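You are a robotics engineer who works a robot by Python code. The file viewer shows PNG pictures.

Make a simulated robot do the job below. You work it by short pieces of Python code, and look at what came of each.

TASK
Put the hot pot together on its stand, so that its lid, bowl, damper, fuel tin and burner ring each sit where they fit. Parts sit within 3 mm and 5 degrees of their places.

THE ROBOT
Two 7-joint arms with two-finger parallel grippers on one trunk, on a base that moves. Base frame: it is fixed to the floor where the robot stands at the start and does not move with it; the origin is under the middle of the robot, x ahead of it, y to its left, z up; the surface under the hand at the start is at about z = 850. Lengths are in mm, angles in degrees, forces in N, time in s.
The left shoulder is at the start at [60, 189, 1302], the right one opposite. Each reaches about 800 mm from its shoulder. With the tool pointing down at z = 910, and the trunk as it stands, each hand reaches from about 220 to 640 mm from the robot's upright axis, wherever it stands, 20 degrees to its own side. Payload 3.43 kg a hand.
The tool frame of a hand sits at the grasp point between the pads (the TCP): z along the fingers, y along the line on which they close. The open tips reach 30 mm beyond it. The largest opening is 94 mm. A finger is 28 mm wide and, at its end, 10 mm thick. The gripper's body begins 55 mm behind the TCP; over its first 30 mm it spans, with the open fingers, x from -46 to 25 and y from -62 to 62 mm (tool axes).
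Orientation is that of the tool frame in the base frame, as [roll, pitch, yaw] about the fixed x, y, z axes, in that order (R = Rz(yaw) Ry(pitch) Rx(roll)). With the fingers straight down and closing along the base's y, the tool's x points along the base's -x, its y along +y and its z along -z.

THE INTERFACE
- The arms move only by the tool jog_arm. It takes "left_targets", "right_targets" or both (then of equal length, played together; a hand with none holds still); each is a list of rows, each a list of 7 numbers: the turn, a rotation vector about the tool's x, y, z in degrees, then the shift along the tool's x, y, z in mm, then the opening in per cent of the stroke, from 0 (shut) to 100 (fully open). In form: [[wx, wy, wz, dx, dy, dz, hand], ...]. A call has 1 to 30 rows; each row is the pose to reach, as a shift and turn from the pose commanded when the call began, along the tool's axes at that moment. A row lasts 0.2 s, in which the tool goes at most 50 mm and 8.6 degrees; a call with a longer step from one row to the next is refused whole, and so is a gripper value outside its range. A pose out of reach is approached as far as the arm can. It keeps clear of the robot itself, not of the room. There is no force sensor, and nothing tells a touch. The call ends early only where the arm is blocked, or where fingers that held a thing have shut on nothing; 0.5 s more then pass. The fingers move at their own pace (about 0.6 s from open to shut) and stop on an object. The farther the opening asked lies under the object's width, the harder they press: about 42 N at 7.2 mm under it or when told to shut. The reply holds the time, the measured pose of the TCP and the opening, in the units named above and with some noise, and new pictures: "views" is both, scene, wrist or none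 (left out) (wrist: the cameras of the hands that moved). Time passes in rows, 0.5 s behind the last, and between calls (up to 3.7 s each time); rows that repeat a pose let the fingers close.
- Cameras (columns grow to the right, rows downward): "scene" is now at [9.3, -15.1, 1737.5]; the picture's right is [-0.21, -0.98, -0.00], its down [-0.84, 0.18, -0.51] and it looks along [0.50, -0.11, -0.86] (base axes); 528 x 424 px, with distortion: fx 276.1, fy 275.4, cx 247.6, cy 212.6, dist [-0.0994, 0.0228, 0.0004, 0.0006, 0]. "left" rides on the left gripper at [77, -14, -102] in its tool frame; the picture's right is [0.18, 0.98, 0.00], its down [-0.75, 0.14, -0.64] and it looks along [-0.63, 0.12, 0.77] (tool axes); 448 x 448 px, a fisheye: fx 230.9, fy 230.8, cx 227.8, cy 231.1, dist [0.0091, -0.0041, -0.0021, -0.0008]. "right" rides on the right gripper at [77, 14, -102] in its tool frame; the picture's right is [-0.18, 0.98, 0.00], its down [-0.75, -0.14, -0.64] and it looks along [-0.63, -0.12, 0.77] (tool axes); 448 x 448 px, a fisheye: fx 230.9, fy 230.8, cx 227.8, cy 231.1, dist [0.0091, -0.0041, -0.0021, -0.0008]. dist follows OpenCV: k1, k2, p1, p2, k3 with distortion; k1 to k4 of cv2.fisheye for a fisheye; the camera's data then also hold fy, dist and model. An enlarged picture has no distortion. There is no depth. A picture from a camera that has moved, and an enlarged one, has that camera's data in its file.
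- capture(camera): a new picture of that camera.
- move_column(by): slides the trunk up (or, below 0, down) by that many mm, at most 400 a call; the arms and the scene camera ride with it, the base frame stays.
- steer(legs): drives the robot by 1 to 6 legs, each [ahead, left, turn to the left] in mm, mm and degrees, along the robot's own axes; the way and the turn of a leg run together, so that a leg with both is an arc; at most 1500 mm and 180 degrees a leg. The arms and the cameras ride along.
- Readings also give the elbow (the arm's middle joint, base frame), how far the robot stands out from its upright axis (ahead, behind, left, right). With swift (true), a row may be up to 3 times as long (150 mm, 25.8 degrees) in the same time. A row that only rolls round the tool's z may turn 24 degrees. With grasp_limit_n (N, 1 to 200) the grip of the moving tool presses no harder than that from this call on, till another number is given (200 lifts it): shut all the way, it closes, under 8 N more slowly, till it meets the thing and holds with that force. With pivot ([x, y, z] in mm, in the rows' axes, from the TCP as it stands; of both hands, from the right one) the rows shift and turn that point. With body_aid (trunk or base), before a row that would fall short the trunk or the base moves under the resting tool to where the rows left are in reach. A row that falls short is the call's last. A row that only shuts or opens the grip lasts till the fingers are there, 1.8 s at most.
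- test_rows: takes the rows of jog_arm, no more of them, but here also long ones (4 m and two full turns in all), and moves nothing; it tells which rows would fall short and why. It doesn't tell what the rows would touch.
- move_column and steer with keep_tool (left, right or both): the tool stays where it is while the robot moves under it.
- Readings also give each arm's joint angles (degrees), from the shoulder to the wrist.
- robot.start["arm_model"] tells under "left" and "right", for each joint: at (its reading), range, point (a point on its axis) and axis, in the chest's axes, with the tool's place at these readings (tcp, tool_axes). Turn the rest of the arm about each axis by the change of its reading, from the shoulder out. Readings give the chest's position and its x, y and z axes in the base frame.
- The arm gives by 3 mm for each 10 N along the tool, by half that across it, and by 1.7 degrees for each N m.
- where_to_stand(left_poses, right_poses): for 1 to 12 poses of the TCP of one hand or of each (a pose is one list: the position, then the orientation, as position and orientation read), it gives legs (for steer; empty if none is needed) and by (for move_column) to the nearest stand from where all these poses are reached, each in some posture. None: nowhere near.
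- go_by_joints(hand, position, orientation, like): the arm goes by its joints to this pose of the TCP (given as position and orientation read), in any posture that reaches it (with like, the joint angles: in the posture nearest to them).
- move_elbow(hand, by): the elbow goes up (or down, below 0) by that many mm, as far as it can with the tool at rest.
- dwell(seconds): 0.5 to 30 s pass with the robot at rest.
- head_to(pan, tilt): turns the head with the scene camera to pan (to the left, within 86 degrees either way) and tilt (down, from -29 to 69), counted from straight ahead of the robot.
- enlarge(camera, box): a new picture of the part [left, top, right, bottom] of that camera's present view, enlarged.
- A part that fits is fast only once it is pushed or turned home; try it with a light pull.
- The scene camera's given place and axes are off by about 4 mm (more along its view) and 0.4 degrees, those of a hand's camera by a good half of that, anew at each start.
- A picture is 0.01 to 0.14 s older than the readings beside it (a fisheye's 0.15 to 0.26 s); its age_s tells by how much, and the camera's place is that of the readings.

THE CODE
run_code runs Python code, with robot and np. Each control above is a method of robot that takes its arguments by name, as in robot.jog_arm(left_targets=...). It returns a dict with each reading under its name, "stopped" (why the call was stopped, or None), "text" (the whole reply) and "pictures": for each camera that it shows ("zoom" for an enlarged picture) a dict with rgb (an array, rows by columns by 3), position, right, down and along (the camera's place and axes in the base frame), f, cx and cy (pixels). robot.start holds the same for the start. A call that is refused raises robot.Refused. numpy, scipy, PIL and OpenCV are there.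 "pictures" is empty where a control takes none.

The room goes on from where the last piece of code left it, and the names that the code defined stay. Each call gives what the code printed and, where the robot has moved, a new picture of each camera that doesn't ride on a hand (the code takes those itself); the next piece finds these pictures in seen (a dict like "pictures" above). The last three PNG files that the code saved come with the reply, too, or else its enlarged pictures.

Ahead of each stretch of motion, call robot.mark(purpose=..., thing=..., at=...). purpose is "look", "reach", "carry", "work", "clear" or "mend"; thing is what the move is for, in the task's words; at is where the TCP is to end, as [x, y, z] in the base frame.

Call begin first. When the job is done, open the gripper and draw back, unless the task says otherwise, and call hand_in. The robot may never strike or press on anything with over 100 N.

Request:
begin()

```text
The code runs in /workdir/runs/start0.
time_s: 0.0
left_position: [404.1, 89.0, 1137.4]
left_orientation: [179.9, -0.1, -179.9]
left_grip_width: 94.1
left_joint angles: [-16.2, 20.8, 17.5, 109.2, 0.0, 32.5, 16.2]
left_elbow: [234.0, 138.0, 1553.3]
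right_position: [368.5, -242.5, 1079.6]
right_orientation: [-179.9, -0.1, 179.9]
right_grip_width: 93.9
right_joint angles: [9.9, 21.7, 25.0, 115.8, 0.0, 17.4, -9.9]
right_elbow: [253.8, -224.8, 1533.9]
trunk travel left (down, up): [-874.0, 116.0]
robot x, y, heading: [-0.9, -0.1, -0.4]
stands out: [455.0, 230.0, 269.0, 305.0]
chest position: [2.1, -0.6, 1301.5]
chest axes: [[1.0, 0.0, -0.0015], [0.0, 1.0, 0.0005], [0.0015, -0.0005, 1.0]]
head pan, tilt: [-12.1, 59.2]
at 0 s; pictures: scene
```

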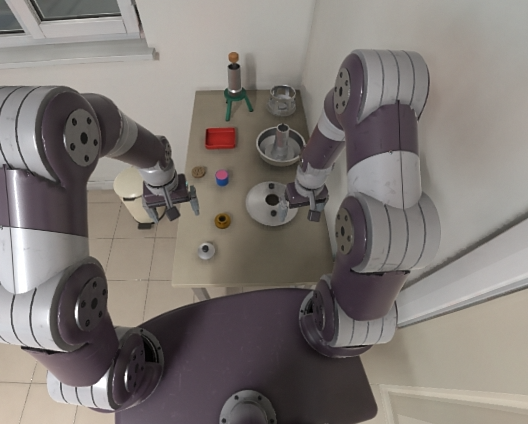

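```python
print(robot.start.keys())
print(robot.start['text'])
import pprint
pprint.pprint(robot.start['arm_model'])
from PIL import Image
def save(p,name,scale=1):
    im=Image.fromarray(np.asarray(p['rgb']).astype(np.uint8))
    if scale!=1: im=im.resize((int(im.width*scale),int(im.height*scale)),Image.LANCZOS)
    im.save(name)
r=robot.enlarge(camera='scene',box=[160,40,350,300])
print(r['text']); z=r['pictures']['zoom']; print({k:v for k,v in z.items() if k!='rgb'}, z['rgb'].shape)
save(z,'a.png')
r=robot.capture(camera='left'); save(r['pictures']['left'],'b.png',2); print({k:v for k,v in r['pictures']['left'].items() if k!='rgb'})
r=robot.capture(camera='right'); save(r['pictures']['right'],'c.png',2)
```

```text
dict_keys(['stopped', 'text', 'time_s', 'left_position', 'left_orientation', 'left_grip_width', 'left_joint angles', 'left_elbow', 'right_position', 'right_orientation', 'right_grip_width', 'right_joint angles', 'right_elbow', 'trunk travel left (down, up)', 'robot x, y, heading', 'stands out', 'chest position', 'chest axes', 'head pan, tilt', 'pictures', 'arm_model'])
time_s: 0.0
left_position: [404.1, 89.0, 1137.4]
left_orientation: [179.9, -0.1, -179.9]
left_grip_width: 94.1
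left_joint angles: [-16.2, 20.8, 17.5, 109.2, 0.0, 32.5, 16.2]
left_elbow: [234.0, 138.0, 1553.3]
right_position: [368.5, -242.5, 1079.6]
right_orientation: [-179.9, -0.1, 179.9]
right_grip_width: 93.9
right_joint angles: [9.9, 21.7, 25.0, 115.8, 0.0, 17.4, -9.9]
right_elbow: [253.8, -224.8, 1533.9]
trunk travel left (down, up): [-874.0, 116.0]
robot x, y, heading: [-0.9, -0.1, -0.4]
stands out: [455.0, 230.0, 269.0, 305.0]
chest position: [2.1, -0.6, 1301.5]
chest axes: [[1.0, 0.0, -0.0015], [0.0, 1.0, 0.0005], [0.0015, -0.0005, 1.0]]
head pan, tilt: [-12.1, 59.2]
{'left': {'at': [-16.21, 20.79, 17.48, 109.19, -0.01, 32.52, 16.22],
          'axis': [[-0.0015, 0.0005, 1.0],
                   [0.2792, 0.9602, 0.0],
                   [0.2792, 0.9602, 0.0],
                   [0.2792, 0.9602, 0.0],
                   [-0.5179, 0.1506, 0.8421],
                   [0.2794, 0.9602, 0.0001],
                   [-0.0021, 0.0005, 1.0]],
          'point': [[58.2, 189.4, -99.6],
                    [58.0, 189.4, 0.4],
                    [111.9, 173.8, 148.9],
                    [232.3, 138.8, 252.3],
                    [305.2, 117.6, 198.1],
                    [400.4, 89.9, 43.2],
                    [400.6, 89.8, -26.8]],
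          'range': [[-129.0, 129.0],
                    [-18.0, 155.0],
                    [-26.0, 95.0],
                    [2.0, 147.0],
                    [-164.0, 164.0],
                    [-115.0, 55.0],
                    [-172.0, 172.0]],
          'slides': [False, False, False, False, False, False, False],
          'tcp': [400.8, 89.8, -161.8],
          'tool_axes': [[-1.0, 0.0001, -0.0021],
                        [0.0001, 1.0, -0.0005],
                        [0.0021, -0.0005, -1.0]]},
 'right': {'at': [9.9, 21.69, 25.04, 115.8, 0.01, 17.44, -9.91],
           'axis': [[0.0015, -0.0005, -1.0],
                    [0.1719, 0.9851, -0.0002],
                    [0.1719, 0.9851, -0.0002],
                    [0.1719, 0.9851, -0.0002],
                    [0.2972, -0.0521, -0.9534],
                    [0.172, 0.9851, -0.0002],
                    [0.002, -0.0005, -1.0]],
           'point': [[58.2, -188.3, -99.4],
                     [58.0, -188.2, 0.6],
                     [115.6, -198.2, 148.2],
                     [252.8, -222.2, 232.0],
                     [311.1, -232.3, 159.9],
                     [365.7, -241.9, -15.4],
                     [365.9, -242.0, -85.4]],
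           'range': [[-129.0, 129.0],
                     [-18.0, 155.0],
                     [-26.0, 95.0],
                     [2.0, 147.0],
                     [-164.0, 164.0],
                     [-115.0, 55.0],
                     [-172.0, 172.0]],
           'slides': [False, False, False, False, False, False, False],
           'tcp': [366.1, -242.0, -220.4],
           'tool_axes': [[-1.0, -0.0002, -0.002],
                         [-0.0002, 1.0, -0.0005],
                         [0.002, -0.0005, -1.0]]}}
1.56 times; it has an f, cx and cy of its own
{'position': array([   9.3,  -15.1, 1737.5]), 'right': array([-2.096e-01, -9.778e-01, -1.000e-04]), 'down': array([-0.8411,  0.1804, -0.5099]), 'along': array([ 0.4986, -0.1068, -0.8602]), 'f': 431.4, 'cx': 251.7, 'cy': 284.9, 'age_s': 0.041} (425, 528, 3)
{'position': array([ 328.1,   73.3, 1239.3]), 'right': array([-1.840e-01,  9.829e-01, -9.000e-04]), 'down': array([0.7537, 0.1417, 0.6418]), 'along': array([ 0.6309,  0.1175, -0.7669]), 'f': 230.9, 'cx': 227.8, 'cy': 231.1, 'fy': 230.8, 'dist': array([ 0.0091, -0.0041, -0.0021, -0.0008]), 'model': 'fisheye', 'age_s': 0.182}
at 0 s; pictures: a.png, b.png, c.png
```

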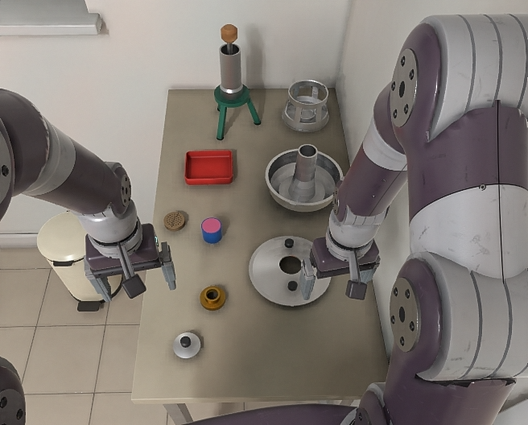

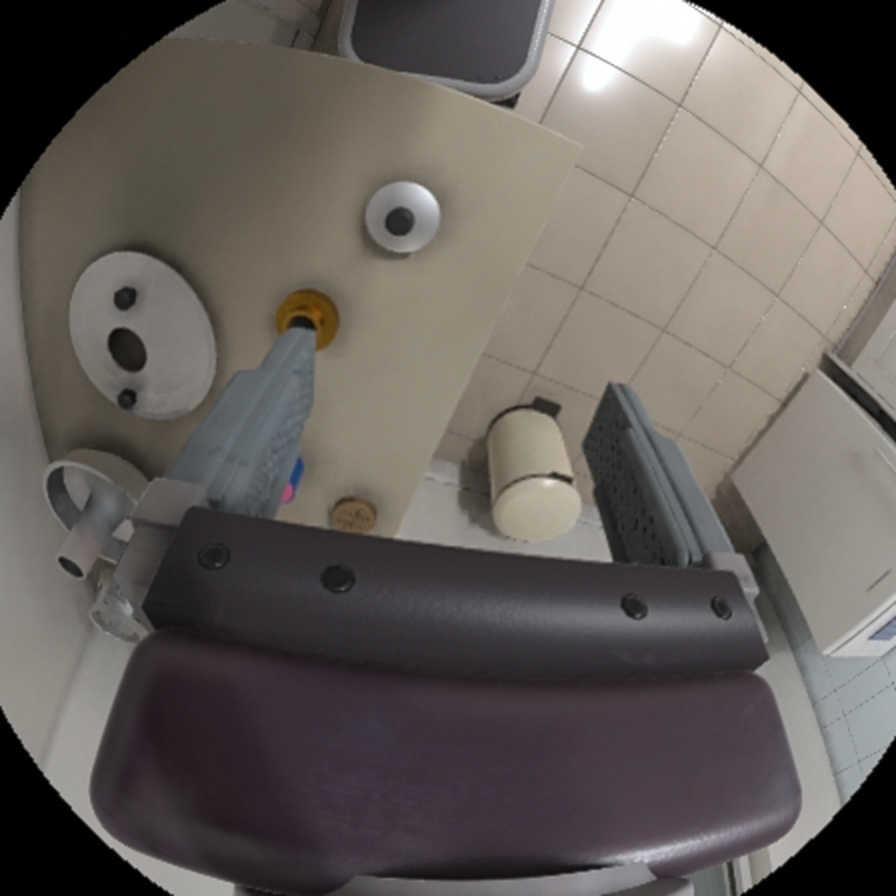

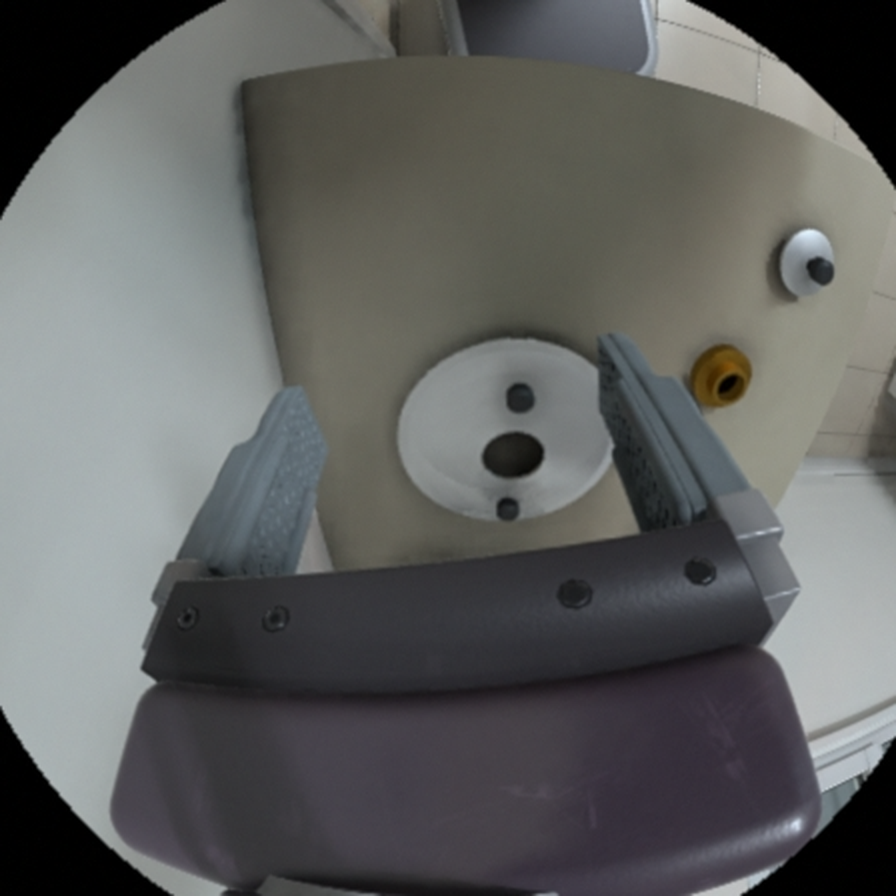

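```python
Z={}
def zoom(name,box,cam='scene',sc=2):
    r=robot.enlarge(camera=cam,box=box); z=r['pictures']['zoom']; Z[name]=z; save(z,name+'.png',sc); print(name,r['text'],z['rgb'].shape,z['f'],z['cx'],z['cy'],z['along']); return z
zoom('stand',[255,75,315,125]);zoom('bowl',[245,115,320,175]);zoom('tin',[185,155,255,235])
```

```text
stand 7.93 times; it has an f, cx and cy of its own (425, 528, 3) 2188.1 -40.7 1128.1 [ 0.4986 -0.1068 -0.8602]
bowl 6.85 times; it has an f, cx and cy of its own (425, 528, 3) 1892.1 20.3 684.0 [ 0.4986 -0.1068 -0.8602]
tin 5.25 times; it has an f, cx and cy of its own (425, 528, 3) 1450.1 410.6 306.3 [ 0.4986 -0.1068 -0.8602]
at 0 s; pictures: stand.png, bowl.png, tin.png
```

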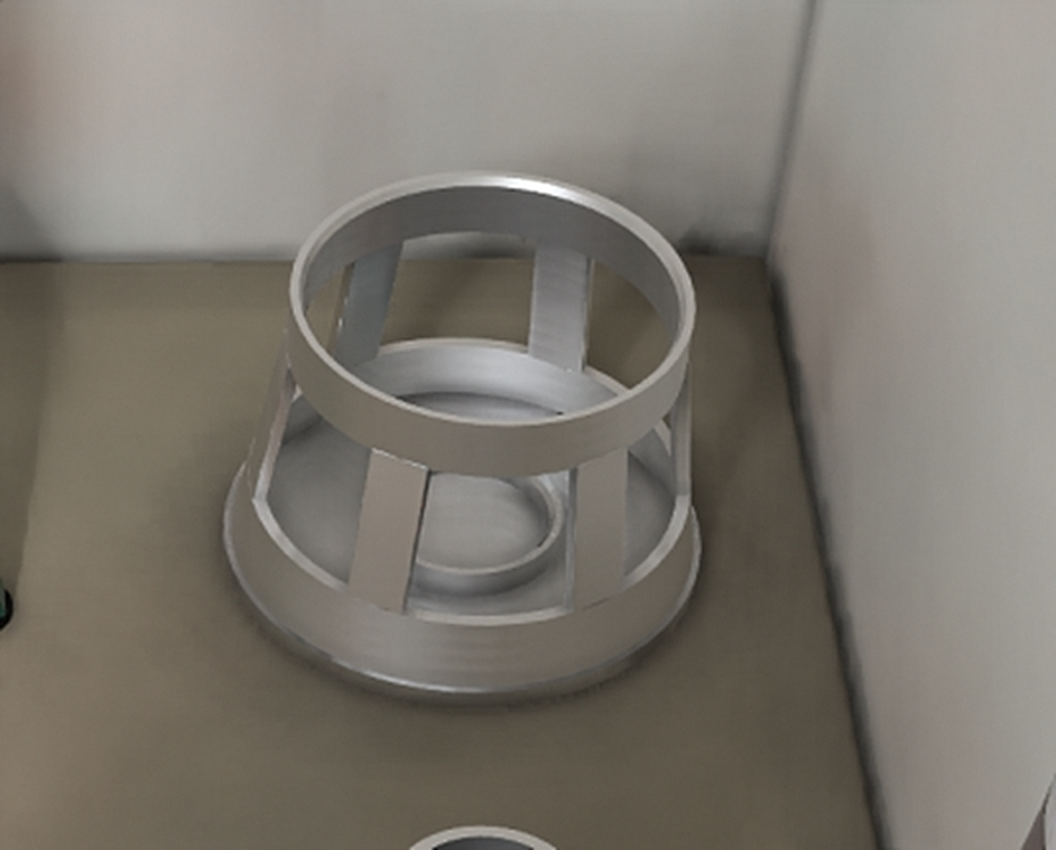

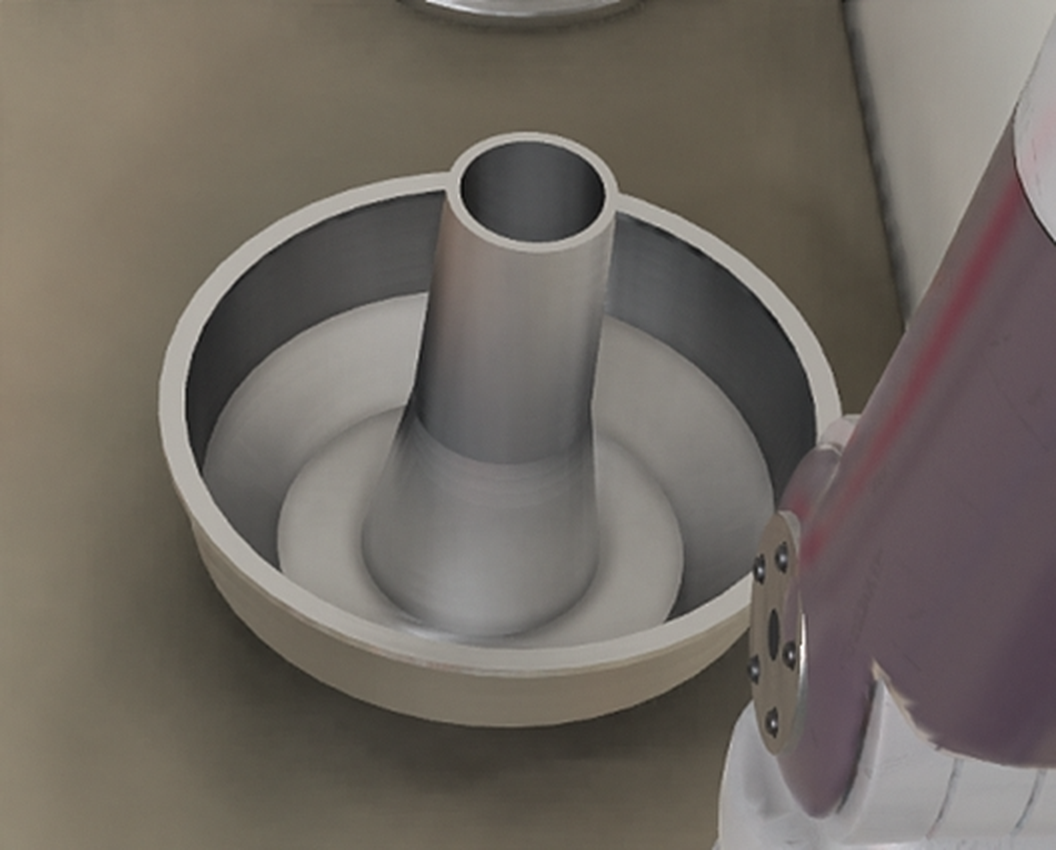

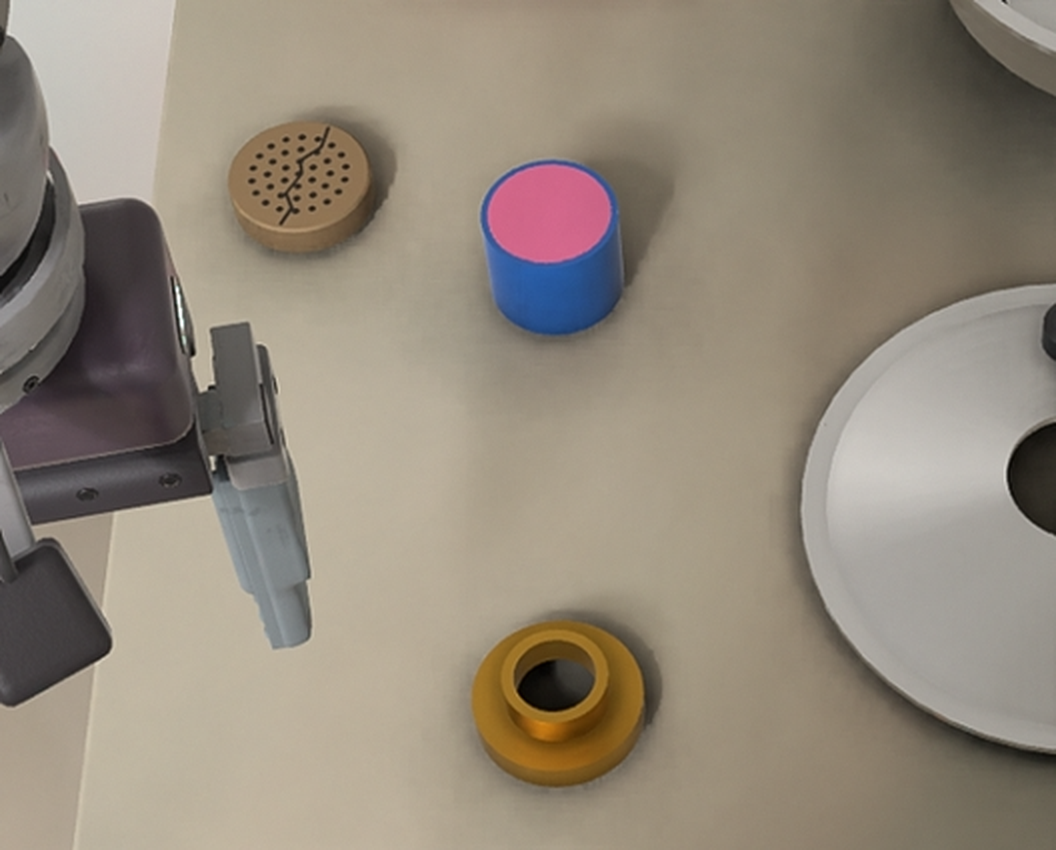

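```python
zoom('lid',[238,172,308,232]);zoom('damper',[180,205,250,270]);zoom('other',[195,45,275,160])
```

```text
lid 7.02 times; it has an f, cx and cy of its own (425, 528, 3) 1937.3 84.6 287.5 [ 0.4986 -0.1068 -0.8602]
damper 6.45 times; it has an f, cx and cy of its own (425, 528, 3) 1781.3 476.7 49.6 [ 0.4986 -0.1068 -0.8602]
other 3.48 times; it has an f, cx and cy of its own (425, 528, 3) 960.2 310.0 609.0 [ 0.4986 -0.1068 -0.8602]
at 0 s; pictures: lid.png, damper.png, other.png
```

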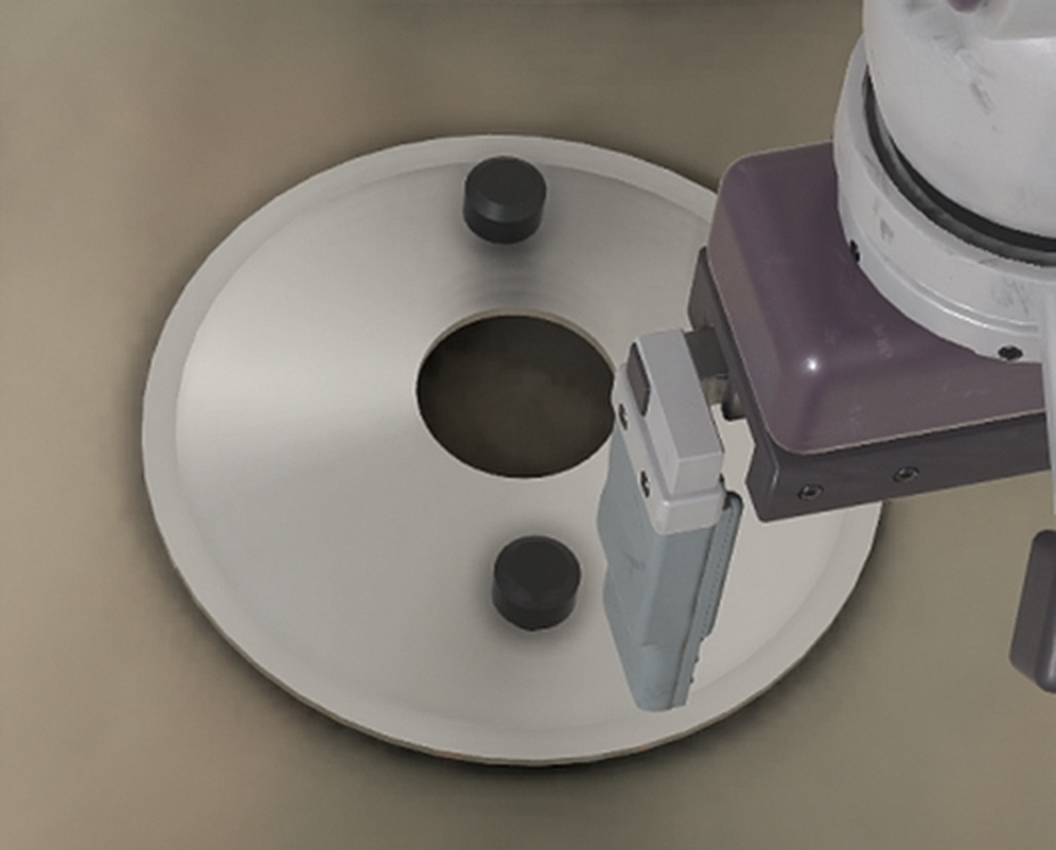

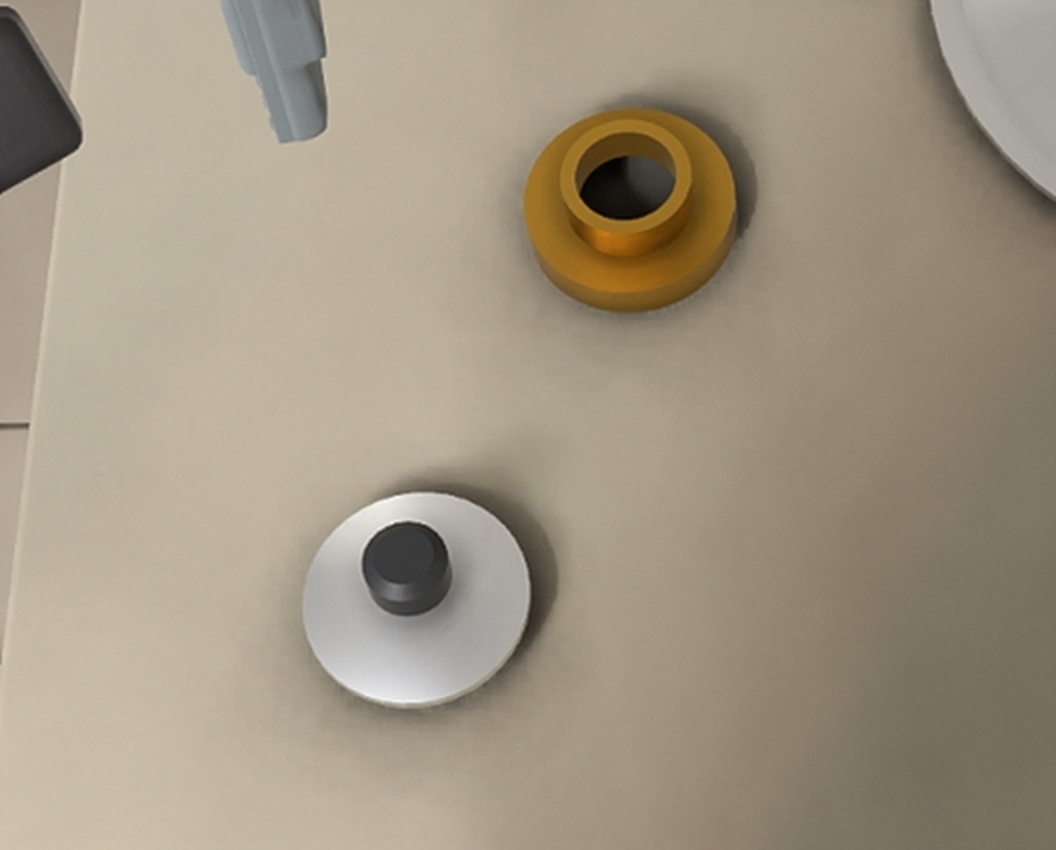

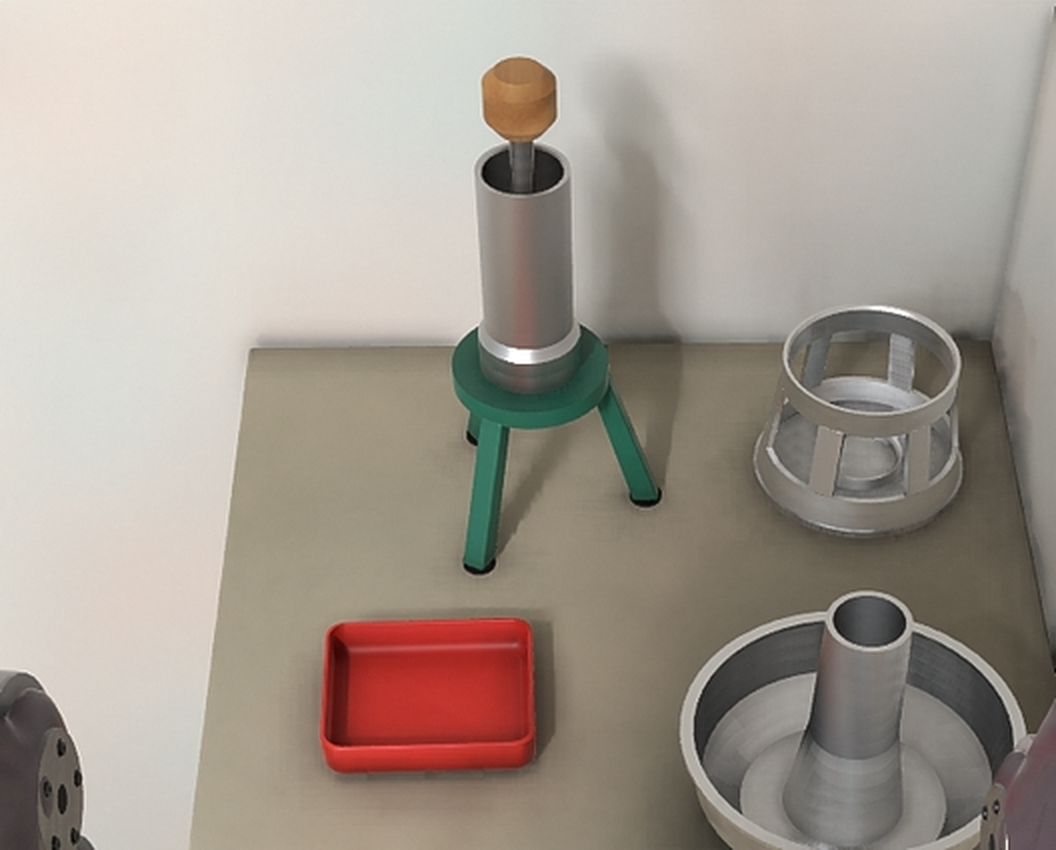

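```python
import cv2
from scipy.spatial.transform import Rotation as Rot
from scipy.optimize import least_squares
from scipy import ndimage as ndi
np.set_printoptions(precision=2,suppress=True)
def axes(p): return np.array([p['right'],p['down'],p['along']],float)
def KD(p):
    K=np.array([[p['f'],0,p['cx']],[0,p.get('fy',p['f']),p['cy']],[0,0,1.]])
    return K,(np.array(p['dist'],float) if p.get('dist') is not None else None)
def ray(p,uv):
    uv=np.array(uv,float).reshape(-1,1,2);K,D=KD(p)
    if D is None: n=(uv[:,0]-K[:2,2])/[K[0,0],K[1,1]]
    elif p.get('model')=='fisheye':
        m=(uv[:,0]-K[:2,2])/[K[0,0],K[1,1]]; td=np.linalg.norm(m,axis=1); t=td.copy()
        for _ in range(20): t=td/(1+D[0]*t**2+D[1]*t**4+D[2]*t**6+D[3]*t**8)
        d=np.c_[m/np.maximum(td,1e-9)[:,None]*np.sin(t)[:,None],np.cos(t)]
        return d@axes(p)
    else: n=cv2.undistortPoints(uv,K,D)[:,0]
    d=np.c_[n,np.ones(len(n))]@axes(p)
    return d/np.linalg.norm(d,axis=1)[:,None]
def onz(p,uv,z):
    d=ray(p,uv);o=np.array(p['position'],float);return o+d*((z-o[2])/d[:,2])[:,None]
def proj(p,P):
    P=np.array(P,float).reshape(-1,3);c=(P-np.array(p['position'],float))@axes(p).T;K,D=KD(p)
    if D is None: return c[:,:2]/c[:,2:]*[K[0,0],K[1,1]]+K[:2,2]
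    if p.get('model')=='fisheye':
        r=np.linalg.norm(c[:,:2],axis=1);t=np.arctan2(r,c[:,2]);td=t*(1+D[0]*t**2+D[1]*t**4+D[2]*t**6+D[3]*t**8)
        return c[:,:2]/np.maximum(r,1e-9)[:,None]*td[:,None]*[K[0,0],K[1,1]]+K[:2,2]
    return cv2.projectPoints(c,np.zeros(3),np.zeros(3),K,D)[0][:,0]
def tri(obs):
    A=np.zeros((3,3));b=np.zeros(3);L=[]
    for p,uv in obs:
        d=ray(p,uv)[0];o=np.array(p['position'],float);M=np.eye(3)-np.outer(d,d);A+=M;b+=M@o;L.append((M,o))
    X=np.linalg.solve(A,b);return X,[round(float(np.linalg.norm(M@(X-o))),1) for M,o in L]
S0=robot.start['pictures']['scene']
L0=robot.capture(camera='left')['pictures']['left'];R0=robot.capture(camera='right')['pictures']['right']
h=lambda *a:(np.array(a,float)+.5)/2-.5
print('table',onz(S0,[[172,286],[195,90],[298,89],[335,280]],850))
print(onz(Z['other'],h([249,349],[991,341],[192,845]),850))
print('stand',onz(Z['stand'],h([462,530]),850),'bowl',onz(Z['bowl'],h([480,550]),855))
print('tin',onz(Z['tin'],h([558,283],[560,716],[305,198]),850))
print('press',onz(Z['other'],h([478,565],[646,495],[475,437]),850))
print('tray',onz(Z['other'],h([325,770],[535,765],[535,640],[330,645]),850))
print('damper knob',tri([(Z['damper'],h(405,555)),(L0,h(399,221)),(R0,h(823,271))]))
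print('ring top',tri([(Z['damper'],h(626,176)),(R0,h(729,383))]))
print('lid hole',tri([(Z['lid'],h(518,393)),(L0,h(127,349)),(R0,h(513,454))]))
print('lid knob near',tri([(Z['lid'],h(537,567)),(L0,h(124,298)),(R0,h(520,399))]))
print('lid knob far',tri([(Z['lid'],h(505,184)),(L0,h(126,400)),(R0,h(507,511))]))
print('table corner',tri([(S0,(172,286)),(L0,h(583,146))]))
```

```text
table [[ 302.24  174.98  850.  ]
 [1314.65  -12.45  850.  ]
 [1208.94 -543.01  850.  ]
 [ 209.19 -353.39  850.  ]]
[[1306.71  -14.15  850.  ]
 [1201.39 -549.78  850.  ]
 [ 836.1    73.87  850.  ]]
stand [[1092.67 -418.14  850.  ]] bowl [[ 781.53 -320.15  855.  ]]
tin [[687.95 -57.62 850.  ]
 [502.09 -27.4  850.  ]
 [749.25  31.78 850.  ]]
press [[1043.75 -138.7   850.  ]
 [1088.88 -264.5   850.  ]
 [1174.29 -159.41  850.  ]]
tray [[ 880.26  -13.27  850.  ]
 [ 856.94 -142.11  850.  ]
 [ 965.52 -162.82  850.  ]
 [ 989.04  -31.1   850.  ]]
damper knob (array([396.14,  44.23, 888.14]), [2.6, 1.5, 1.5])
ring top (array([503.5 , -27.74, 872.31]), [2.0, 2.0])
lid hole (array([ 539.95, -223.69,  879.74]), [1.8, 1.1, 0.8])
lid knob near (array([ 482.44, -212.7 ,  885.99]), [2.8, 2.3, 0.6])
lid knob far (array([ 601.19, -236.15,  885.72]), [3.1, 2.4, 0.7])
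table corner (array([307.83, 177.4 , 832.06]), [1.4, 1.4])
at 0 s; pictures: none, as the robot has not moved
```

```python
zoom('bin',[60,130,230,330])
zoom('lbin',[200,150,330,290],'left');print(Z['lbin']['right'])
zoom('lbase',[140,0,320,110],'left')
```

```text
bin 2.00 times; it has an f, cx and cy of its own (425, 528, 3) 551.3 481.1 174.7 [ 0.5  -0.11 -0.86]
lbin 2.89 times; it has an f, cx and cy of its own (448, 448, 3) 666.3 100.8 261.8 [ 0.63  0.12 -0.77]
[-0.18  0.98 -0.  ]
lbase 1.45 times; it has an f, cx and cy of its own (448, 448, 3) 334.7 217.1 609.7 [ 0.63  0.12 -0.77]
at 0 s; pictures: bin.png, lbin.png, lbase.png
```

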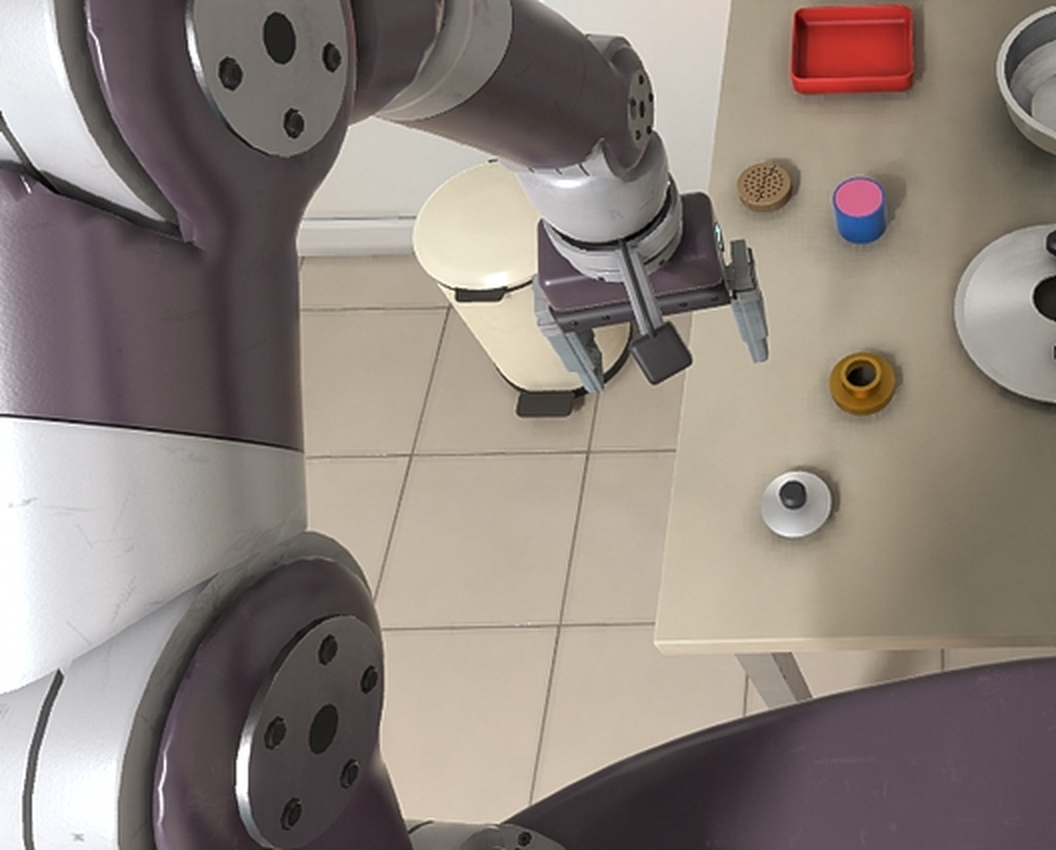

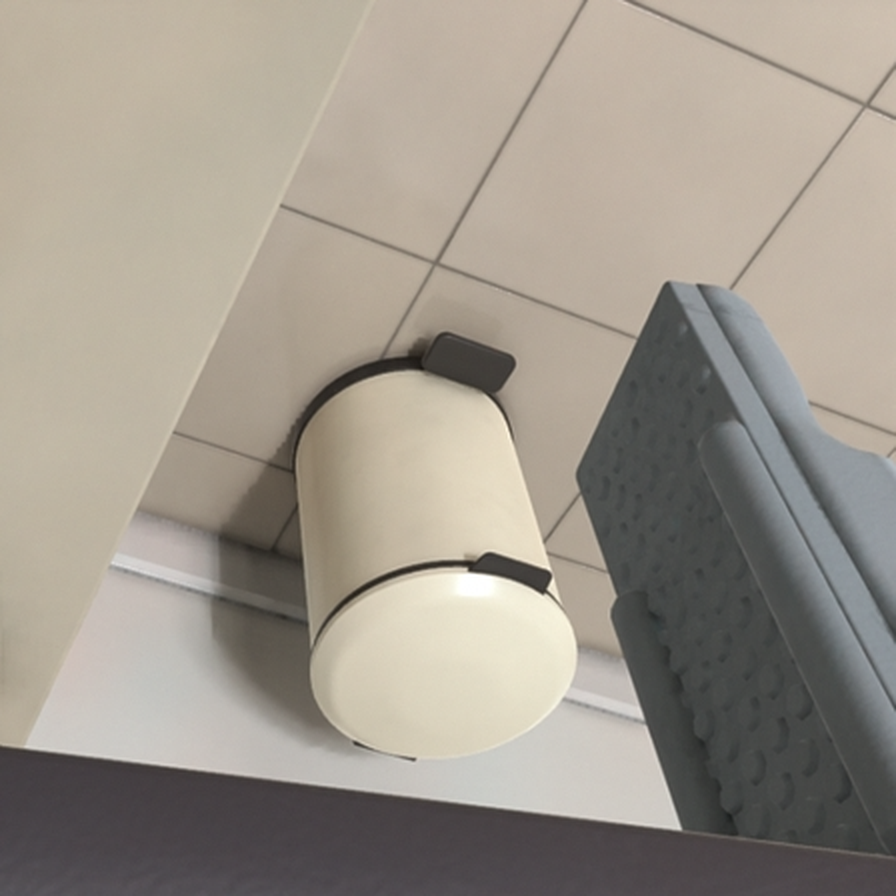

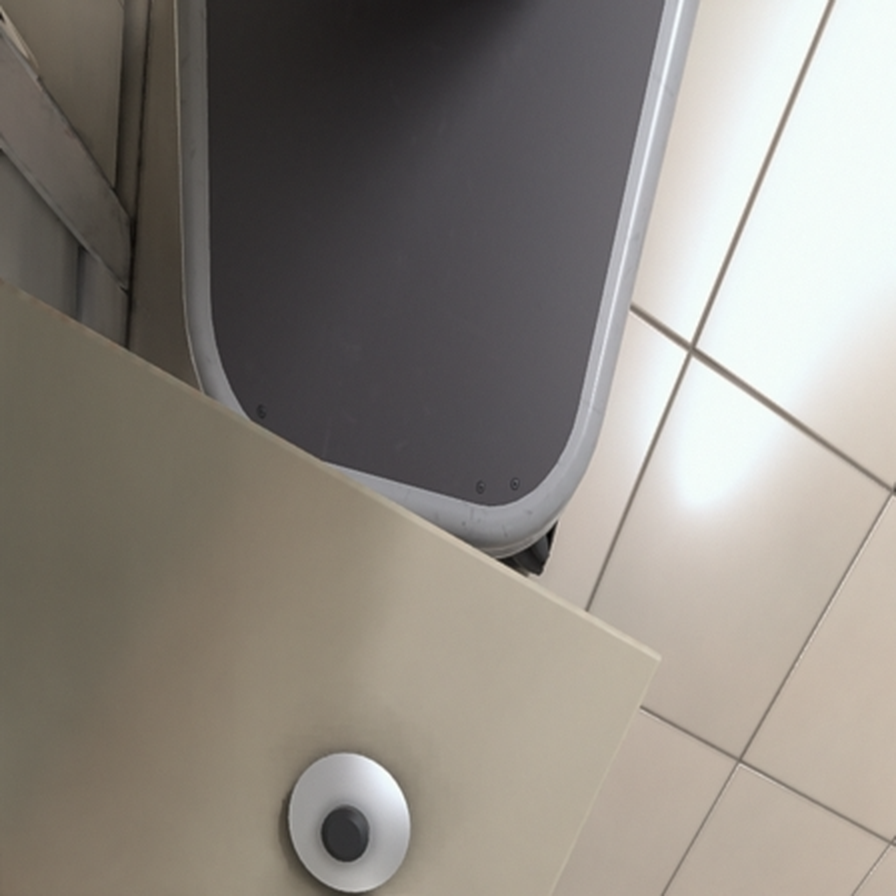

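```python
ang=np.radians(-10.7);U=np.array([np.cos(ang),np.sin(ang),0]);V=np.array([-np.sin(ang),np.cos(ang),0]);TM=np.array([U,V,[0,0,1]])
uv=lambda P:np.array(P)@TM.T
X,e=tri([(Z['bin'],h(545,404)),(Z['lbin'],h(469,362))]);print('pedal',X,uv(X),e)
X,e=tri([(Z['bin'],h(479,295)),(Z['lbin'],h(513,571))]);print('lidtab',X,uv(X),e)
X,e=tri([(Z['bin'],h(654,640)),(Z['lbase'],h(660,659))]);print('corner',X,uv(X),e)
X,e=tri([(Z['bin'],h(588,452)),(Z['lbin'],h(437,263))]);print('tile',X,uv(X),e)
print('bin foot',uv(onz(Z['lbin'],h([294,460],[310,408],[350,373],[400,357],[500,400],[513,430]),10)))
print('bin foot',uv(onz(Z['bin'],h([498,372],[585,392],[615,372],[630,340]),10)))
print('bin lid',uv(onz(Z['lbin'],h([310,670],[440,565],[577,655],[430,760]),420)))
print('wall',uv(onz(Z['bin'],h([305,256],[415,254]),0)))
print('leg',uv(onz(Z['bin'],h([735,655],[790,655],[775,706],[810,697]),600)))
for z in(200,300,400):print('base',z,onz(Z['lbase'],h([178,0],[185,300],[200,390],[330,465],[490,555],[560,515],[600,420],[698,0]),z))
print('cab',uv(onz(L0,h([735,478],[822,365],[760,540]),0)))
print('table edge',uv(onz(Z['bin'],h([731,0],[654,640],[1050,634]),850)))
```

```text
pedal [1206.65  592.82 -237.95] [1075.61  806.54 -237.95] [0.4, 0.4]
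lidtab [1135.57  539.2   256.09] [1015.71  740.67  256.09] [3.8, 3.8]
corner [309.52 174.46 847.88] [271.74 228.89 847.88] [2.2, 2.2]
tile [1052.95  497.38 -191.8 ] [ 942.3   684.23 -191.8 ] [3.0, 3.0]
bin foot [[1138.82  569.63   10.  ]
 [1065.39  556.77   10.  ]
 [1006.75  578.45   10.  ]
 [ 968.17  620.22   10.  ]
 [ 978.37  749.72   10.  ]
 [1009.24  783.94   10.  ]]
bin foot [[1009.91  799.44   10.  ]
 [ 964.99  636.72   10.  ]
 [1004.75  588.88   10.  ]
 [1071.65  570.59   10.  ]]
bin lid [[1069.52  531.12  420.  ]
 [ 917.41  579.65  420.  ]
 [ 967.47  740.48  420.  ]
 [1139.36  686.31  420.  ]]
wall [[1283.2  1225.39    0.  ]
 [1282.76 1014.28    0.  ]]
leg [[326.45 214.01 600.  ]
 [325.06 157.36 600.  ]
 [274.08 169.61 600.  ]
 [282.1  134.8  600.  ]]
base 200 [[ -32.66 -204.57  200.  ]
 [ 116.14 -206.53  200.  ]
 [ 169.11 -194.66  200.  ]
 [ 195.42  -63.39  200.  ]
 [ 229.73  116.18  200.  ]
 [ 186.05  182.98  200.  ]
 [ 114.57  202.63  200.  ]
 [-109.22  205.24  200.  ]]
base 300 [[   2.06 -177.83  300.  ]
 [ 136.53 -179.61  300.  ]
 [ 184.4  -168.88  300.  ]
 [ 208.18  -50.24  300.  ]
 [ 239.19  112.06  300.  ]
 [ 199.72  172.42  300.  ]
 [ 135.12  190.18  300.  ]
 [ -67.14  192.54  300.  ]]
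base 400 [[  36.77 -151.1   400.  ]
 [ 156.93 -152.68  400.  ]
 [ 199.7  -143.09  400.  ]
 [ 220.95  -37.08  400.  ]
 [ 248.66  107.93  400.  ]
 [ 213.39  161.87  400.  ]
 [ 155.66  177.74  400.  ]
 [ -25.07  179.85  400.  ]]
cab [[ 934.33 1606.85    0.  ]
 [ 344.89 1596.41    0.  ]
 [1192.65 2094.32    0.  ]]
table edge [[1013.09  229.63  850.  ]
 [ 271.08  230.63  850.  ]
 [ 268.14  -90.16  850.  ]]
at 0 s; pictures: none, as the robot has not moved
```

```python
def circ(c,r,n=90,a0=0,a1=360):
    t=np.radians(np.linspace(a0,a1,n));return np.c_[c[0]+r*np.cos(t),c[1]+r*np.sin(t),np.full(n,c[2])]
def fit2(P):
    A=np.c_[2*P[:,:2],np.ones(len(P))];s=np.linalg.lstsq(A,(P[:,:2]**2).sum(1),rcond=None)[0];r=np.sqrt(s[2]+s[0]**2+s[1]**2)
    return s[:2],r,np.abs(np.linalg.norm(P[:,:2]-s[:2],axis=1)-r).max()
def coax(p,pts,xy,z0=900):
    f=lambda q:np.linalg.norm(onz(p,pts,q[0])[:,:2]-xy,axis=1)-q[1]
    s=least_squares(f,[z0,40]);return s.x,np.abs(s.fun).max()
p=Z['stand']
c,r,e=fit2(onz(p,h([224,520],[245,590],[310,650],[390,683],[470,694],[560,681],[640,645],[690,590],[701,545],[237,470]),851));print('stand base',c,r,e);cs=c
print('top outer',coax(p,h([290,290],[330,217],[410,180],[490,171],[580,185],[660,230],[696,305],[660,375],[580,414],[500,423],[410,410],[330,368]),c))
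print('top inner',coax(p,h([303,290],[340,224],[410,192],[490,185],[580,198],[650,237],[681,305],[650,367],[580,403],[500,413],[410,398],[340,360]),c))
print('seat top',coax(p,h([430,570],[470,574],[510,566],[545,545],[559,515],[548,490]),c))
print('band top',coax(p,h([252,500],[290,560],[345,595],[420,620],[480,626],[560,615],[630,585],[680,535]),c))
p=Z['tin']
c,r,e=fit2(onz(p,h([494,302],[510,321],[535,332],[558,335],[585,329],[610,313],[624,288]),850));print('tin base',c,r,e)
print('tin top',coax(p,h([481,215],[500,177],[552,159],[600,175],[620,212],[600,249],[550,267],[500,250]),c))
c,r,e=fit2(onz(p,h([481,215],[500,177],[552,159],[600,175],[620,212],[600,249],[550,267],[500,250]),893));print('tin top',c,r,e)
p=Z['damper']
c,r,e=fit2(onz(p,h([535,256],[560,288],[595,307],[630,312],[670,303],[710,277],[733,240]),850));print('ring base',c,r,e)
print('ring shoulder',coax(p,h([524,205],[550,143],[630,109],[700,130],[736,200],[705,265],[630,293],[555,267]),c))
print('ring neck',coax(p,h([560,180],[580,137],[627,119],[673,134],[692,176],[673,216],[625,234],[578,218]),c))
print('ring neck in',coax(p,h([575,178],[627,132],[677,176],[625,220]),c))
c,r,e=fit2(onz(p,h([303,603],[335,528],[420,491],[495,517],[531,595],[500,670],[415,706],[335,677]),862));print('damper rim',c,r,e)
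c,r,e=fit2(onz(p,h([362,563],[405,521],[449,560],[405,601]),886));print('damper knob',c,r,e)
p=Z['lid']
c,r,e=fit2(onz(p,h([142,425],[180,295],[300,180],[490,134],[650,160],[880,520],[800,660],[680,735],[530,760],[350,722],[200,600]),856));print('lid rim',c,r,e)
print('lid hole',coax(p,h([416,390],[445,333],[515,309],[580,328],[595,452],[525,478],[450,455]),c))
p=Z['bowl']
for z in (900,910,920,930):
  c,r,e=fit2(onz(p,h([159,405],[190,290],[280,212],[430,172],[640,197],[760,262],[835,380],[740,605],[620,660],[500,672],[350,645],[220,555]),z));print('bowl rim',z,c,r,e,uv([*c,0]))
  print('  rim in',coax(p,h([185,405],[215,295],[300,222],[430,190],[630,212],[740,272],[810,380],[720,595],[620,638],[500,649],[350,620],[240,540]),c))
  print('  chim',coax(p,h([446,190],[470,148],[530,131],[595,152],[619,195],[595,237],[535,253],[470,232]),c))
  print('  floor',coax(p,h([277,540],[310,455],[400,408],[620,445],[683,550],[670,615]),c))
```

```text
stand base [1091.08 -417.27] 73.18713030024995 0.7315862209712094
top outer (array([932.28,  58.67]), np.float64(1.2372384662912168))
top inner (array([931.88,  53.96]), np.float64(1.9140146303257097))
seat top (array([857.92,  28.68]), np.float64(0.685494506863435))
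band top (array([870.21,  67.08]), np.float64(0.45492452059194477))
tin base [689.47 -57.69] 25.839274264396717 0.2053599256426999
tin top (array([890.94,  25.36]), np.float64(0.960658806617996))
tin top [687.77 -58.17] 25.300764441130813 0.49264475656927686
ring base [504.36 -27.77] 29.457433447713885 0.20461588314348234
ring shoulder (array([861.21,  29.69]), np.float64(0.6413182192492464))
ring neck (array([874.75,  18.39]), np.float64(0.26043089580686285))
ring neck in (array([874.96,  14.11]), np.float64(0.23368149018206807))
damper rim [397.29  46.61] 30.27841424825859 0.5936389508547357
damper knob [397.3   46.54] 11.190773730325912 0.011355241974158048
lid rim [ 545.08 -225.04] 100.62276161684387 0.6075573299269905
lid hole (array([874.95,  27.08]), np.float64(0.3802125181780305))
bowl rim 900 [ 796.49 -325.15] 104.26479050261068 1.7509357660120628 [ 843.01 -171.62    0.  ]
  rim in (array([900.24,  96.42]), np.float64(1.7704387395773153))
  chim (array([984.45,  24.61]), np.float64(1.259601785872185))
  floor (array([839.74,  64.55]), np.float64(1.0117504226286513))
bowl rim 910 [ 787.09 -321.45] 103.0198377801885 1.730029070286804 [ 833.09 -169.73    0.  ]
  rim in (array([910.24,  95.27]), np.float64(1.7492991627678123))
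  chim (array([993.44,  24.32]), np.float64(1.2445618310457078))
  floor (array([850.46,  63.78]), np.float64(0.999669799439026))
bowl rim 920 [ 777.69 -317.75] 101.77488505777329 1.70912237456875 [ 823.17 -167.83    0.  ]
  rim in (array([920.24,  94.11]), np.float64(1.7281595956917926))
  chim (array([1002.43,   24.02]), np.float64(1.2295217456235399))
  floor (array([861.18,  63.01]), np.float64(0.9875891994840416))
bowl rim 930 [ 768.29 -314.05] 100.52993233535801 1.6882156788517904 [ 813.24 -165.94    0.  ]
  rim in (array([930.23,  92.96]), np.float64(1.7070200280408017))
  chim (array([1011.42,   23.73]), np.float64(1.2144817304301725))
  floor (array([871.9 ,  62.23]), np.float64(0.9755086149780468))
at 0 s; pictures: none, as the robot has not moved
```

```python
def po(x,y,z,head): return [x,y,z,180,0,(head+180+180)%360-180]
def ends(legs):
    x=y=th=0
    for a,l,t in legs:
        n=200
        for i in range(n):
            m=np.radians(th+t*(i+.5)/n);x+=(a*np.cos(m)-l*np.sin(m))/n;y+=(a*np.sin(m)+l*np.cos(m))/n
        th+=t;print('   ',np.array([x,y,th]),uv([x,y,0])[:2])
st=[po(1091,-417,900,-80),po(1091,-417,1150,-80)]
parts=[po(689,-58,895,-130),po(504,-28,893,-150),po(773,-316,1000,-110),po(601,-236,900,-130),po(397,46,900,-160)]
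for nm,kw in [('L stand',dict(left_poses=st)),('R stand',dict(right_poses=st)),('L all',dict(left_poses=st+parts)),('L all-1',dict(left_poses=st+parts[:-1])),('R all',dict(right_poses=st+parts)),('both',dict(left_poses=st,right_poses=st))]:
    try:
        r=robot.where_to_stand(**kw);print(nm,r['text']);
        if r.get('legs'): ends(r['legs'])
    except Exception as e: print(nm,e)
print('plate',onz(S0,[[145,322],[200,300],[250,291],[305,288],[345,320],[375,400]],1200))
```

```text
L stand legs: [[825.0, 75.0, 0.0], [0.0, 0.0, -90.0]]
by: 0.0
    [825.  75.   0.] [796.73 226.87]
    [825.  75. -90.] [796.73 226.87]
R stand legs: [[975.0, 150.0, 0.0], [0.0, 0.0, -30.0]]
by: 0.0
    [975. 150.   0.] [930.2  328.42]
    [975. 150. -30.] [930.2  328.42]
L all legs: None
by: None
L all-1 legs: None
by: None
R all legs: None
by: None
both legs: None
by: None
plate [[ 127.41  156.61 1200.  ]
 [ 148.32   48.95 1200.  ]
 [ 145.74  -49.05 1200.  ]
 [ 128.3  -155.93 1200.  ]
 [  52.7  -211.36 1200.  ]
 [ -84.24 -214.56 1200.  ]]
at 0 s; pictures: scene
```

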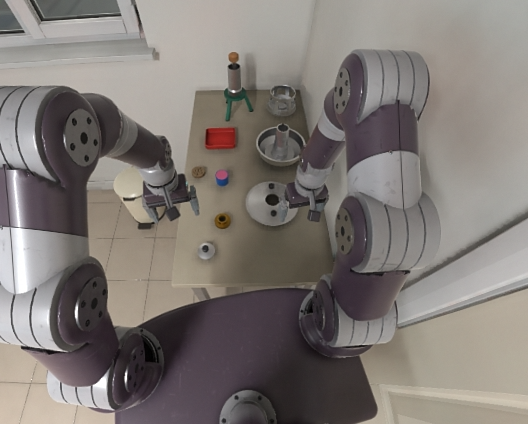

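```python
robot.mark(purpose='look',thing='floor beside the table',at=robot.start['left_position'])
r=robot.head_to(pan=80,tilt=52);print(r['text']);S1=r['pictures']['scene']
im=np.ascontiguousarray(cv2.resize(S1['rgb'],None,fx=2,fy=2,interpolation=cv2.INTER_CUBIC))
P=circ([320,180,0],662,60,40,190)@TM
for q in proj(S1,P): cv2.circle(im,tuple(int(x) for x in q*2),2,(255,0,0),-1)
Image.fromarray(im).save('a.png')
```

```text
time_s: 2.1
left_position: [404.3, 88.7, 1137.6]
left_orientation: [179.8, -0.1, -179.9]
left_grip_width: 94.1
left_joint angles: [-16.3, 20.8, 17.4, 109.1, 0.0, 32.7, 16.3]
left_elbow: [234.0, 138.0, 1553.3]
right_position: [368.7, -242.8, 1079.7]
right_orientation: [-179.9, -0.1, 179.9]
right_grip_width: 93.9
right_joint angles: [10.0, 21.7, 25.0, 115.7, 0.1, 17.6, -10.0]
right_elbow: [253.8, -224.8, 1533.9]
trunk travel left (down, up): [-874.0, 116.0]
robot x, y, heading: [-0.9, -0.1, -0.4]
stands out: [455.0, 230.0, 270.0, 305.0]
chest position: [2.1, -0.6, 1301.5]
chest axes: [[1.0, 0.0, -0.0015], [0.0, 1.0, 0.0004], [0.0015, -0.0004, 1.0]]
head pan, tilt: [80.1, 51.9]
at 2 s; pictures: scene, a.png
```

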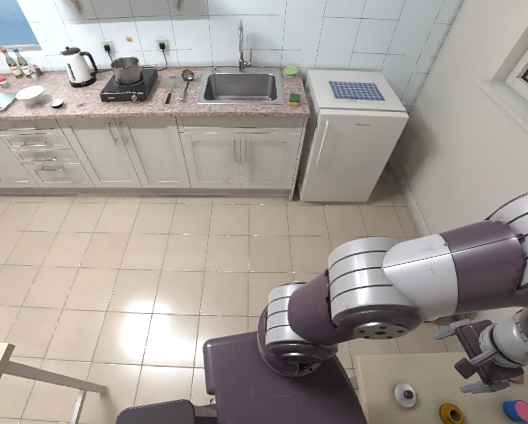

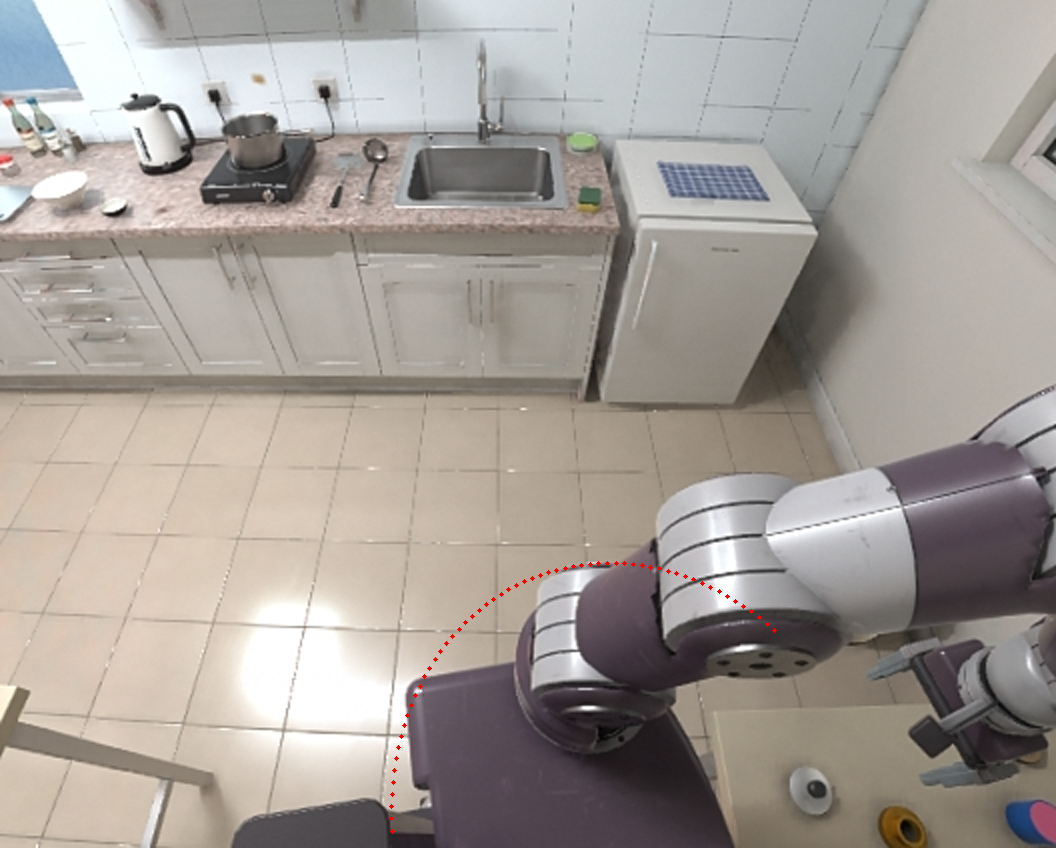

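```python
def leg_to(a,b):  # poses (x,y,deg) in one frame -> constant twist leg
    th=np.radians(a[2]);d=np.array([[np.cos(th),np.sin(th)],[-np.sin(th),np.cos(th)]])@(np.array(b[:2],float)-a[:2]);t=np.radians(b[2]-a[2])
    if abs(t)<1e-6: return [d[0],d[1],0.]
    M=np.array([[np.sin(t),-(1-np.cos(t))],[1-np.cos(t),np.sin(t)]])/t;w=np.linalg.solve(M,d);return [float(w[0]),float(w[1]),float(np.degrees(t))]
def sim(a,legs):
    x,y,th=a;out=[]
    for A,L,T in legs:
        for i in range(100):
            m=np.radians(th+T/200);x+=(A*np.cos(m)-L*np.sin(m))/100;y+=(A*np.sin(m)+L*np.cos(m))/100;th+=T/100;out.append((x,y,th))
    return np.array(out)
def clear(path,pt,r):
    d=np.array(pt)-path[:,:2];c,s=np.cos(np.radians(path[:,2])),np.sin(np.radians(path[:,2]))
    a=np.abs(d[:,0]*c+d[:,1]*s)-180;l=np.abs(-d[:,0]*s+d[:,1]*c)-170
    return (np.hypot(np.maximum(a,0),np.maximum(l,0))-50-r).min()
a=np.array([-0.9,-0.3,10.3]);G=np.array([738,345,-110.])
for W in [(330,547,-110),(380,540,-100),(400,560,-100),(350,550,-90),(430,540,-110)]:
    legs=[leg_to(a,W),leg_to(np.array(W,float),G)];P=sim(a,legs)
    hand=P[:,1]+np.sin(np.radians(P[:,2]))*400+np.cos(np.radians(P[:,2]))*-305
    print(W,np.array(legs).round().tolist(),'leg',clear(P[:100],(320,180),24).round(),clear(P[100:],(320,180),24).round(),'bin',clear(P,(1085,690),128).round(),'pedal',clear(P,(935,705),50).round(),'back',clear(P,(-820,420),30).round(),hand.min().round())
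print(uv(onz(S1,h([212,780]),0)),uv(onz(S1,h([27,688]),750)))
```

```text
(330, 547, -110) [[-248.0, 733.0, -120.0], [50.0, 452.0, 0.0]] leg 93.0 62.0 bin 88.0 pedal 112.0 back 484.0 -248.0
(380, 540, -100) [[-130.0, 764.0, -110.0], [96.0, 397.0, -10.0]] leg 71.0 67.0 bin 85.0 pedal 91.0 back 527.0 -235.0
(400, 560, -100) [[-130.0, 798.0, -110.0], [120.0, 383.0, -10.0]] leg 76.0 77.0 bin 83.0 pedal 81.0 back 526.0 -233.0
(350, 550, -90) [[-95.0, 738.0, -100.0], [135.0, 420.0, -20.0]] leg 69.0 65.0 bin 81.0 pedal 79.0 back 536.0 -231.0
(430, 540, -110) [[-164.0, 820.0, -120.0], [78.0, 356.0, 0.0]] leg 77.0 77.0 bin 87.0 pedal 97.0 back 518.0 -237.0
[[-854.1   164.07    0.  ]] [[-896.84  240.71  750.  ]]
at 2 s; pictures: none, as the robot has not moved
```

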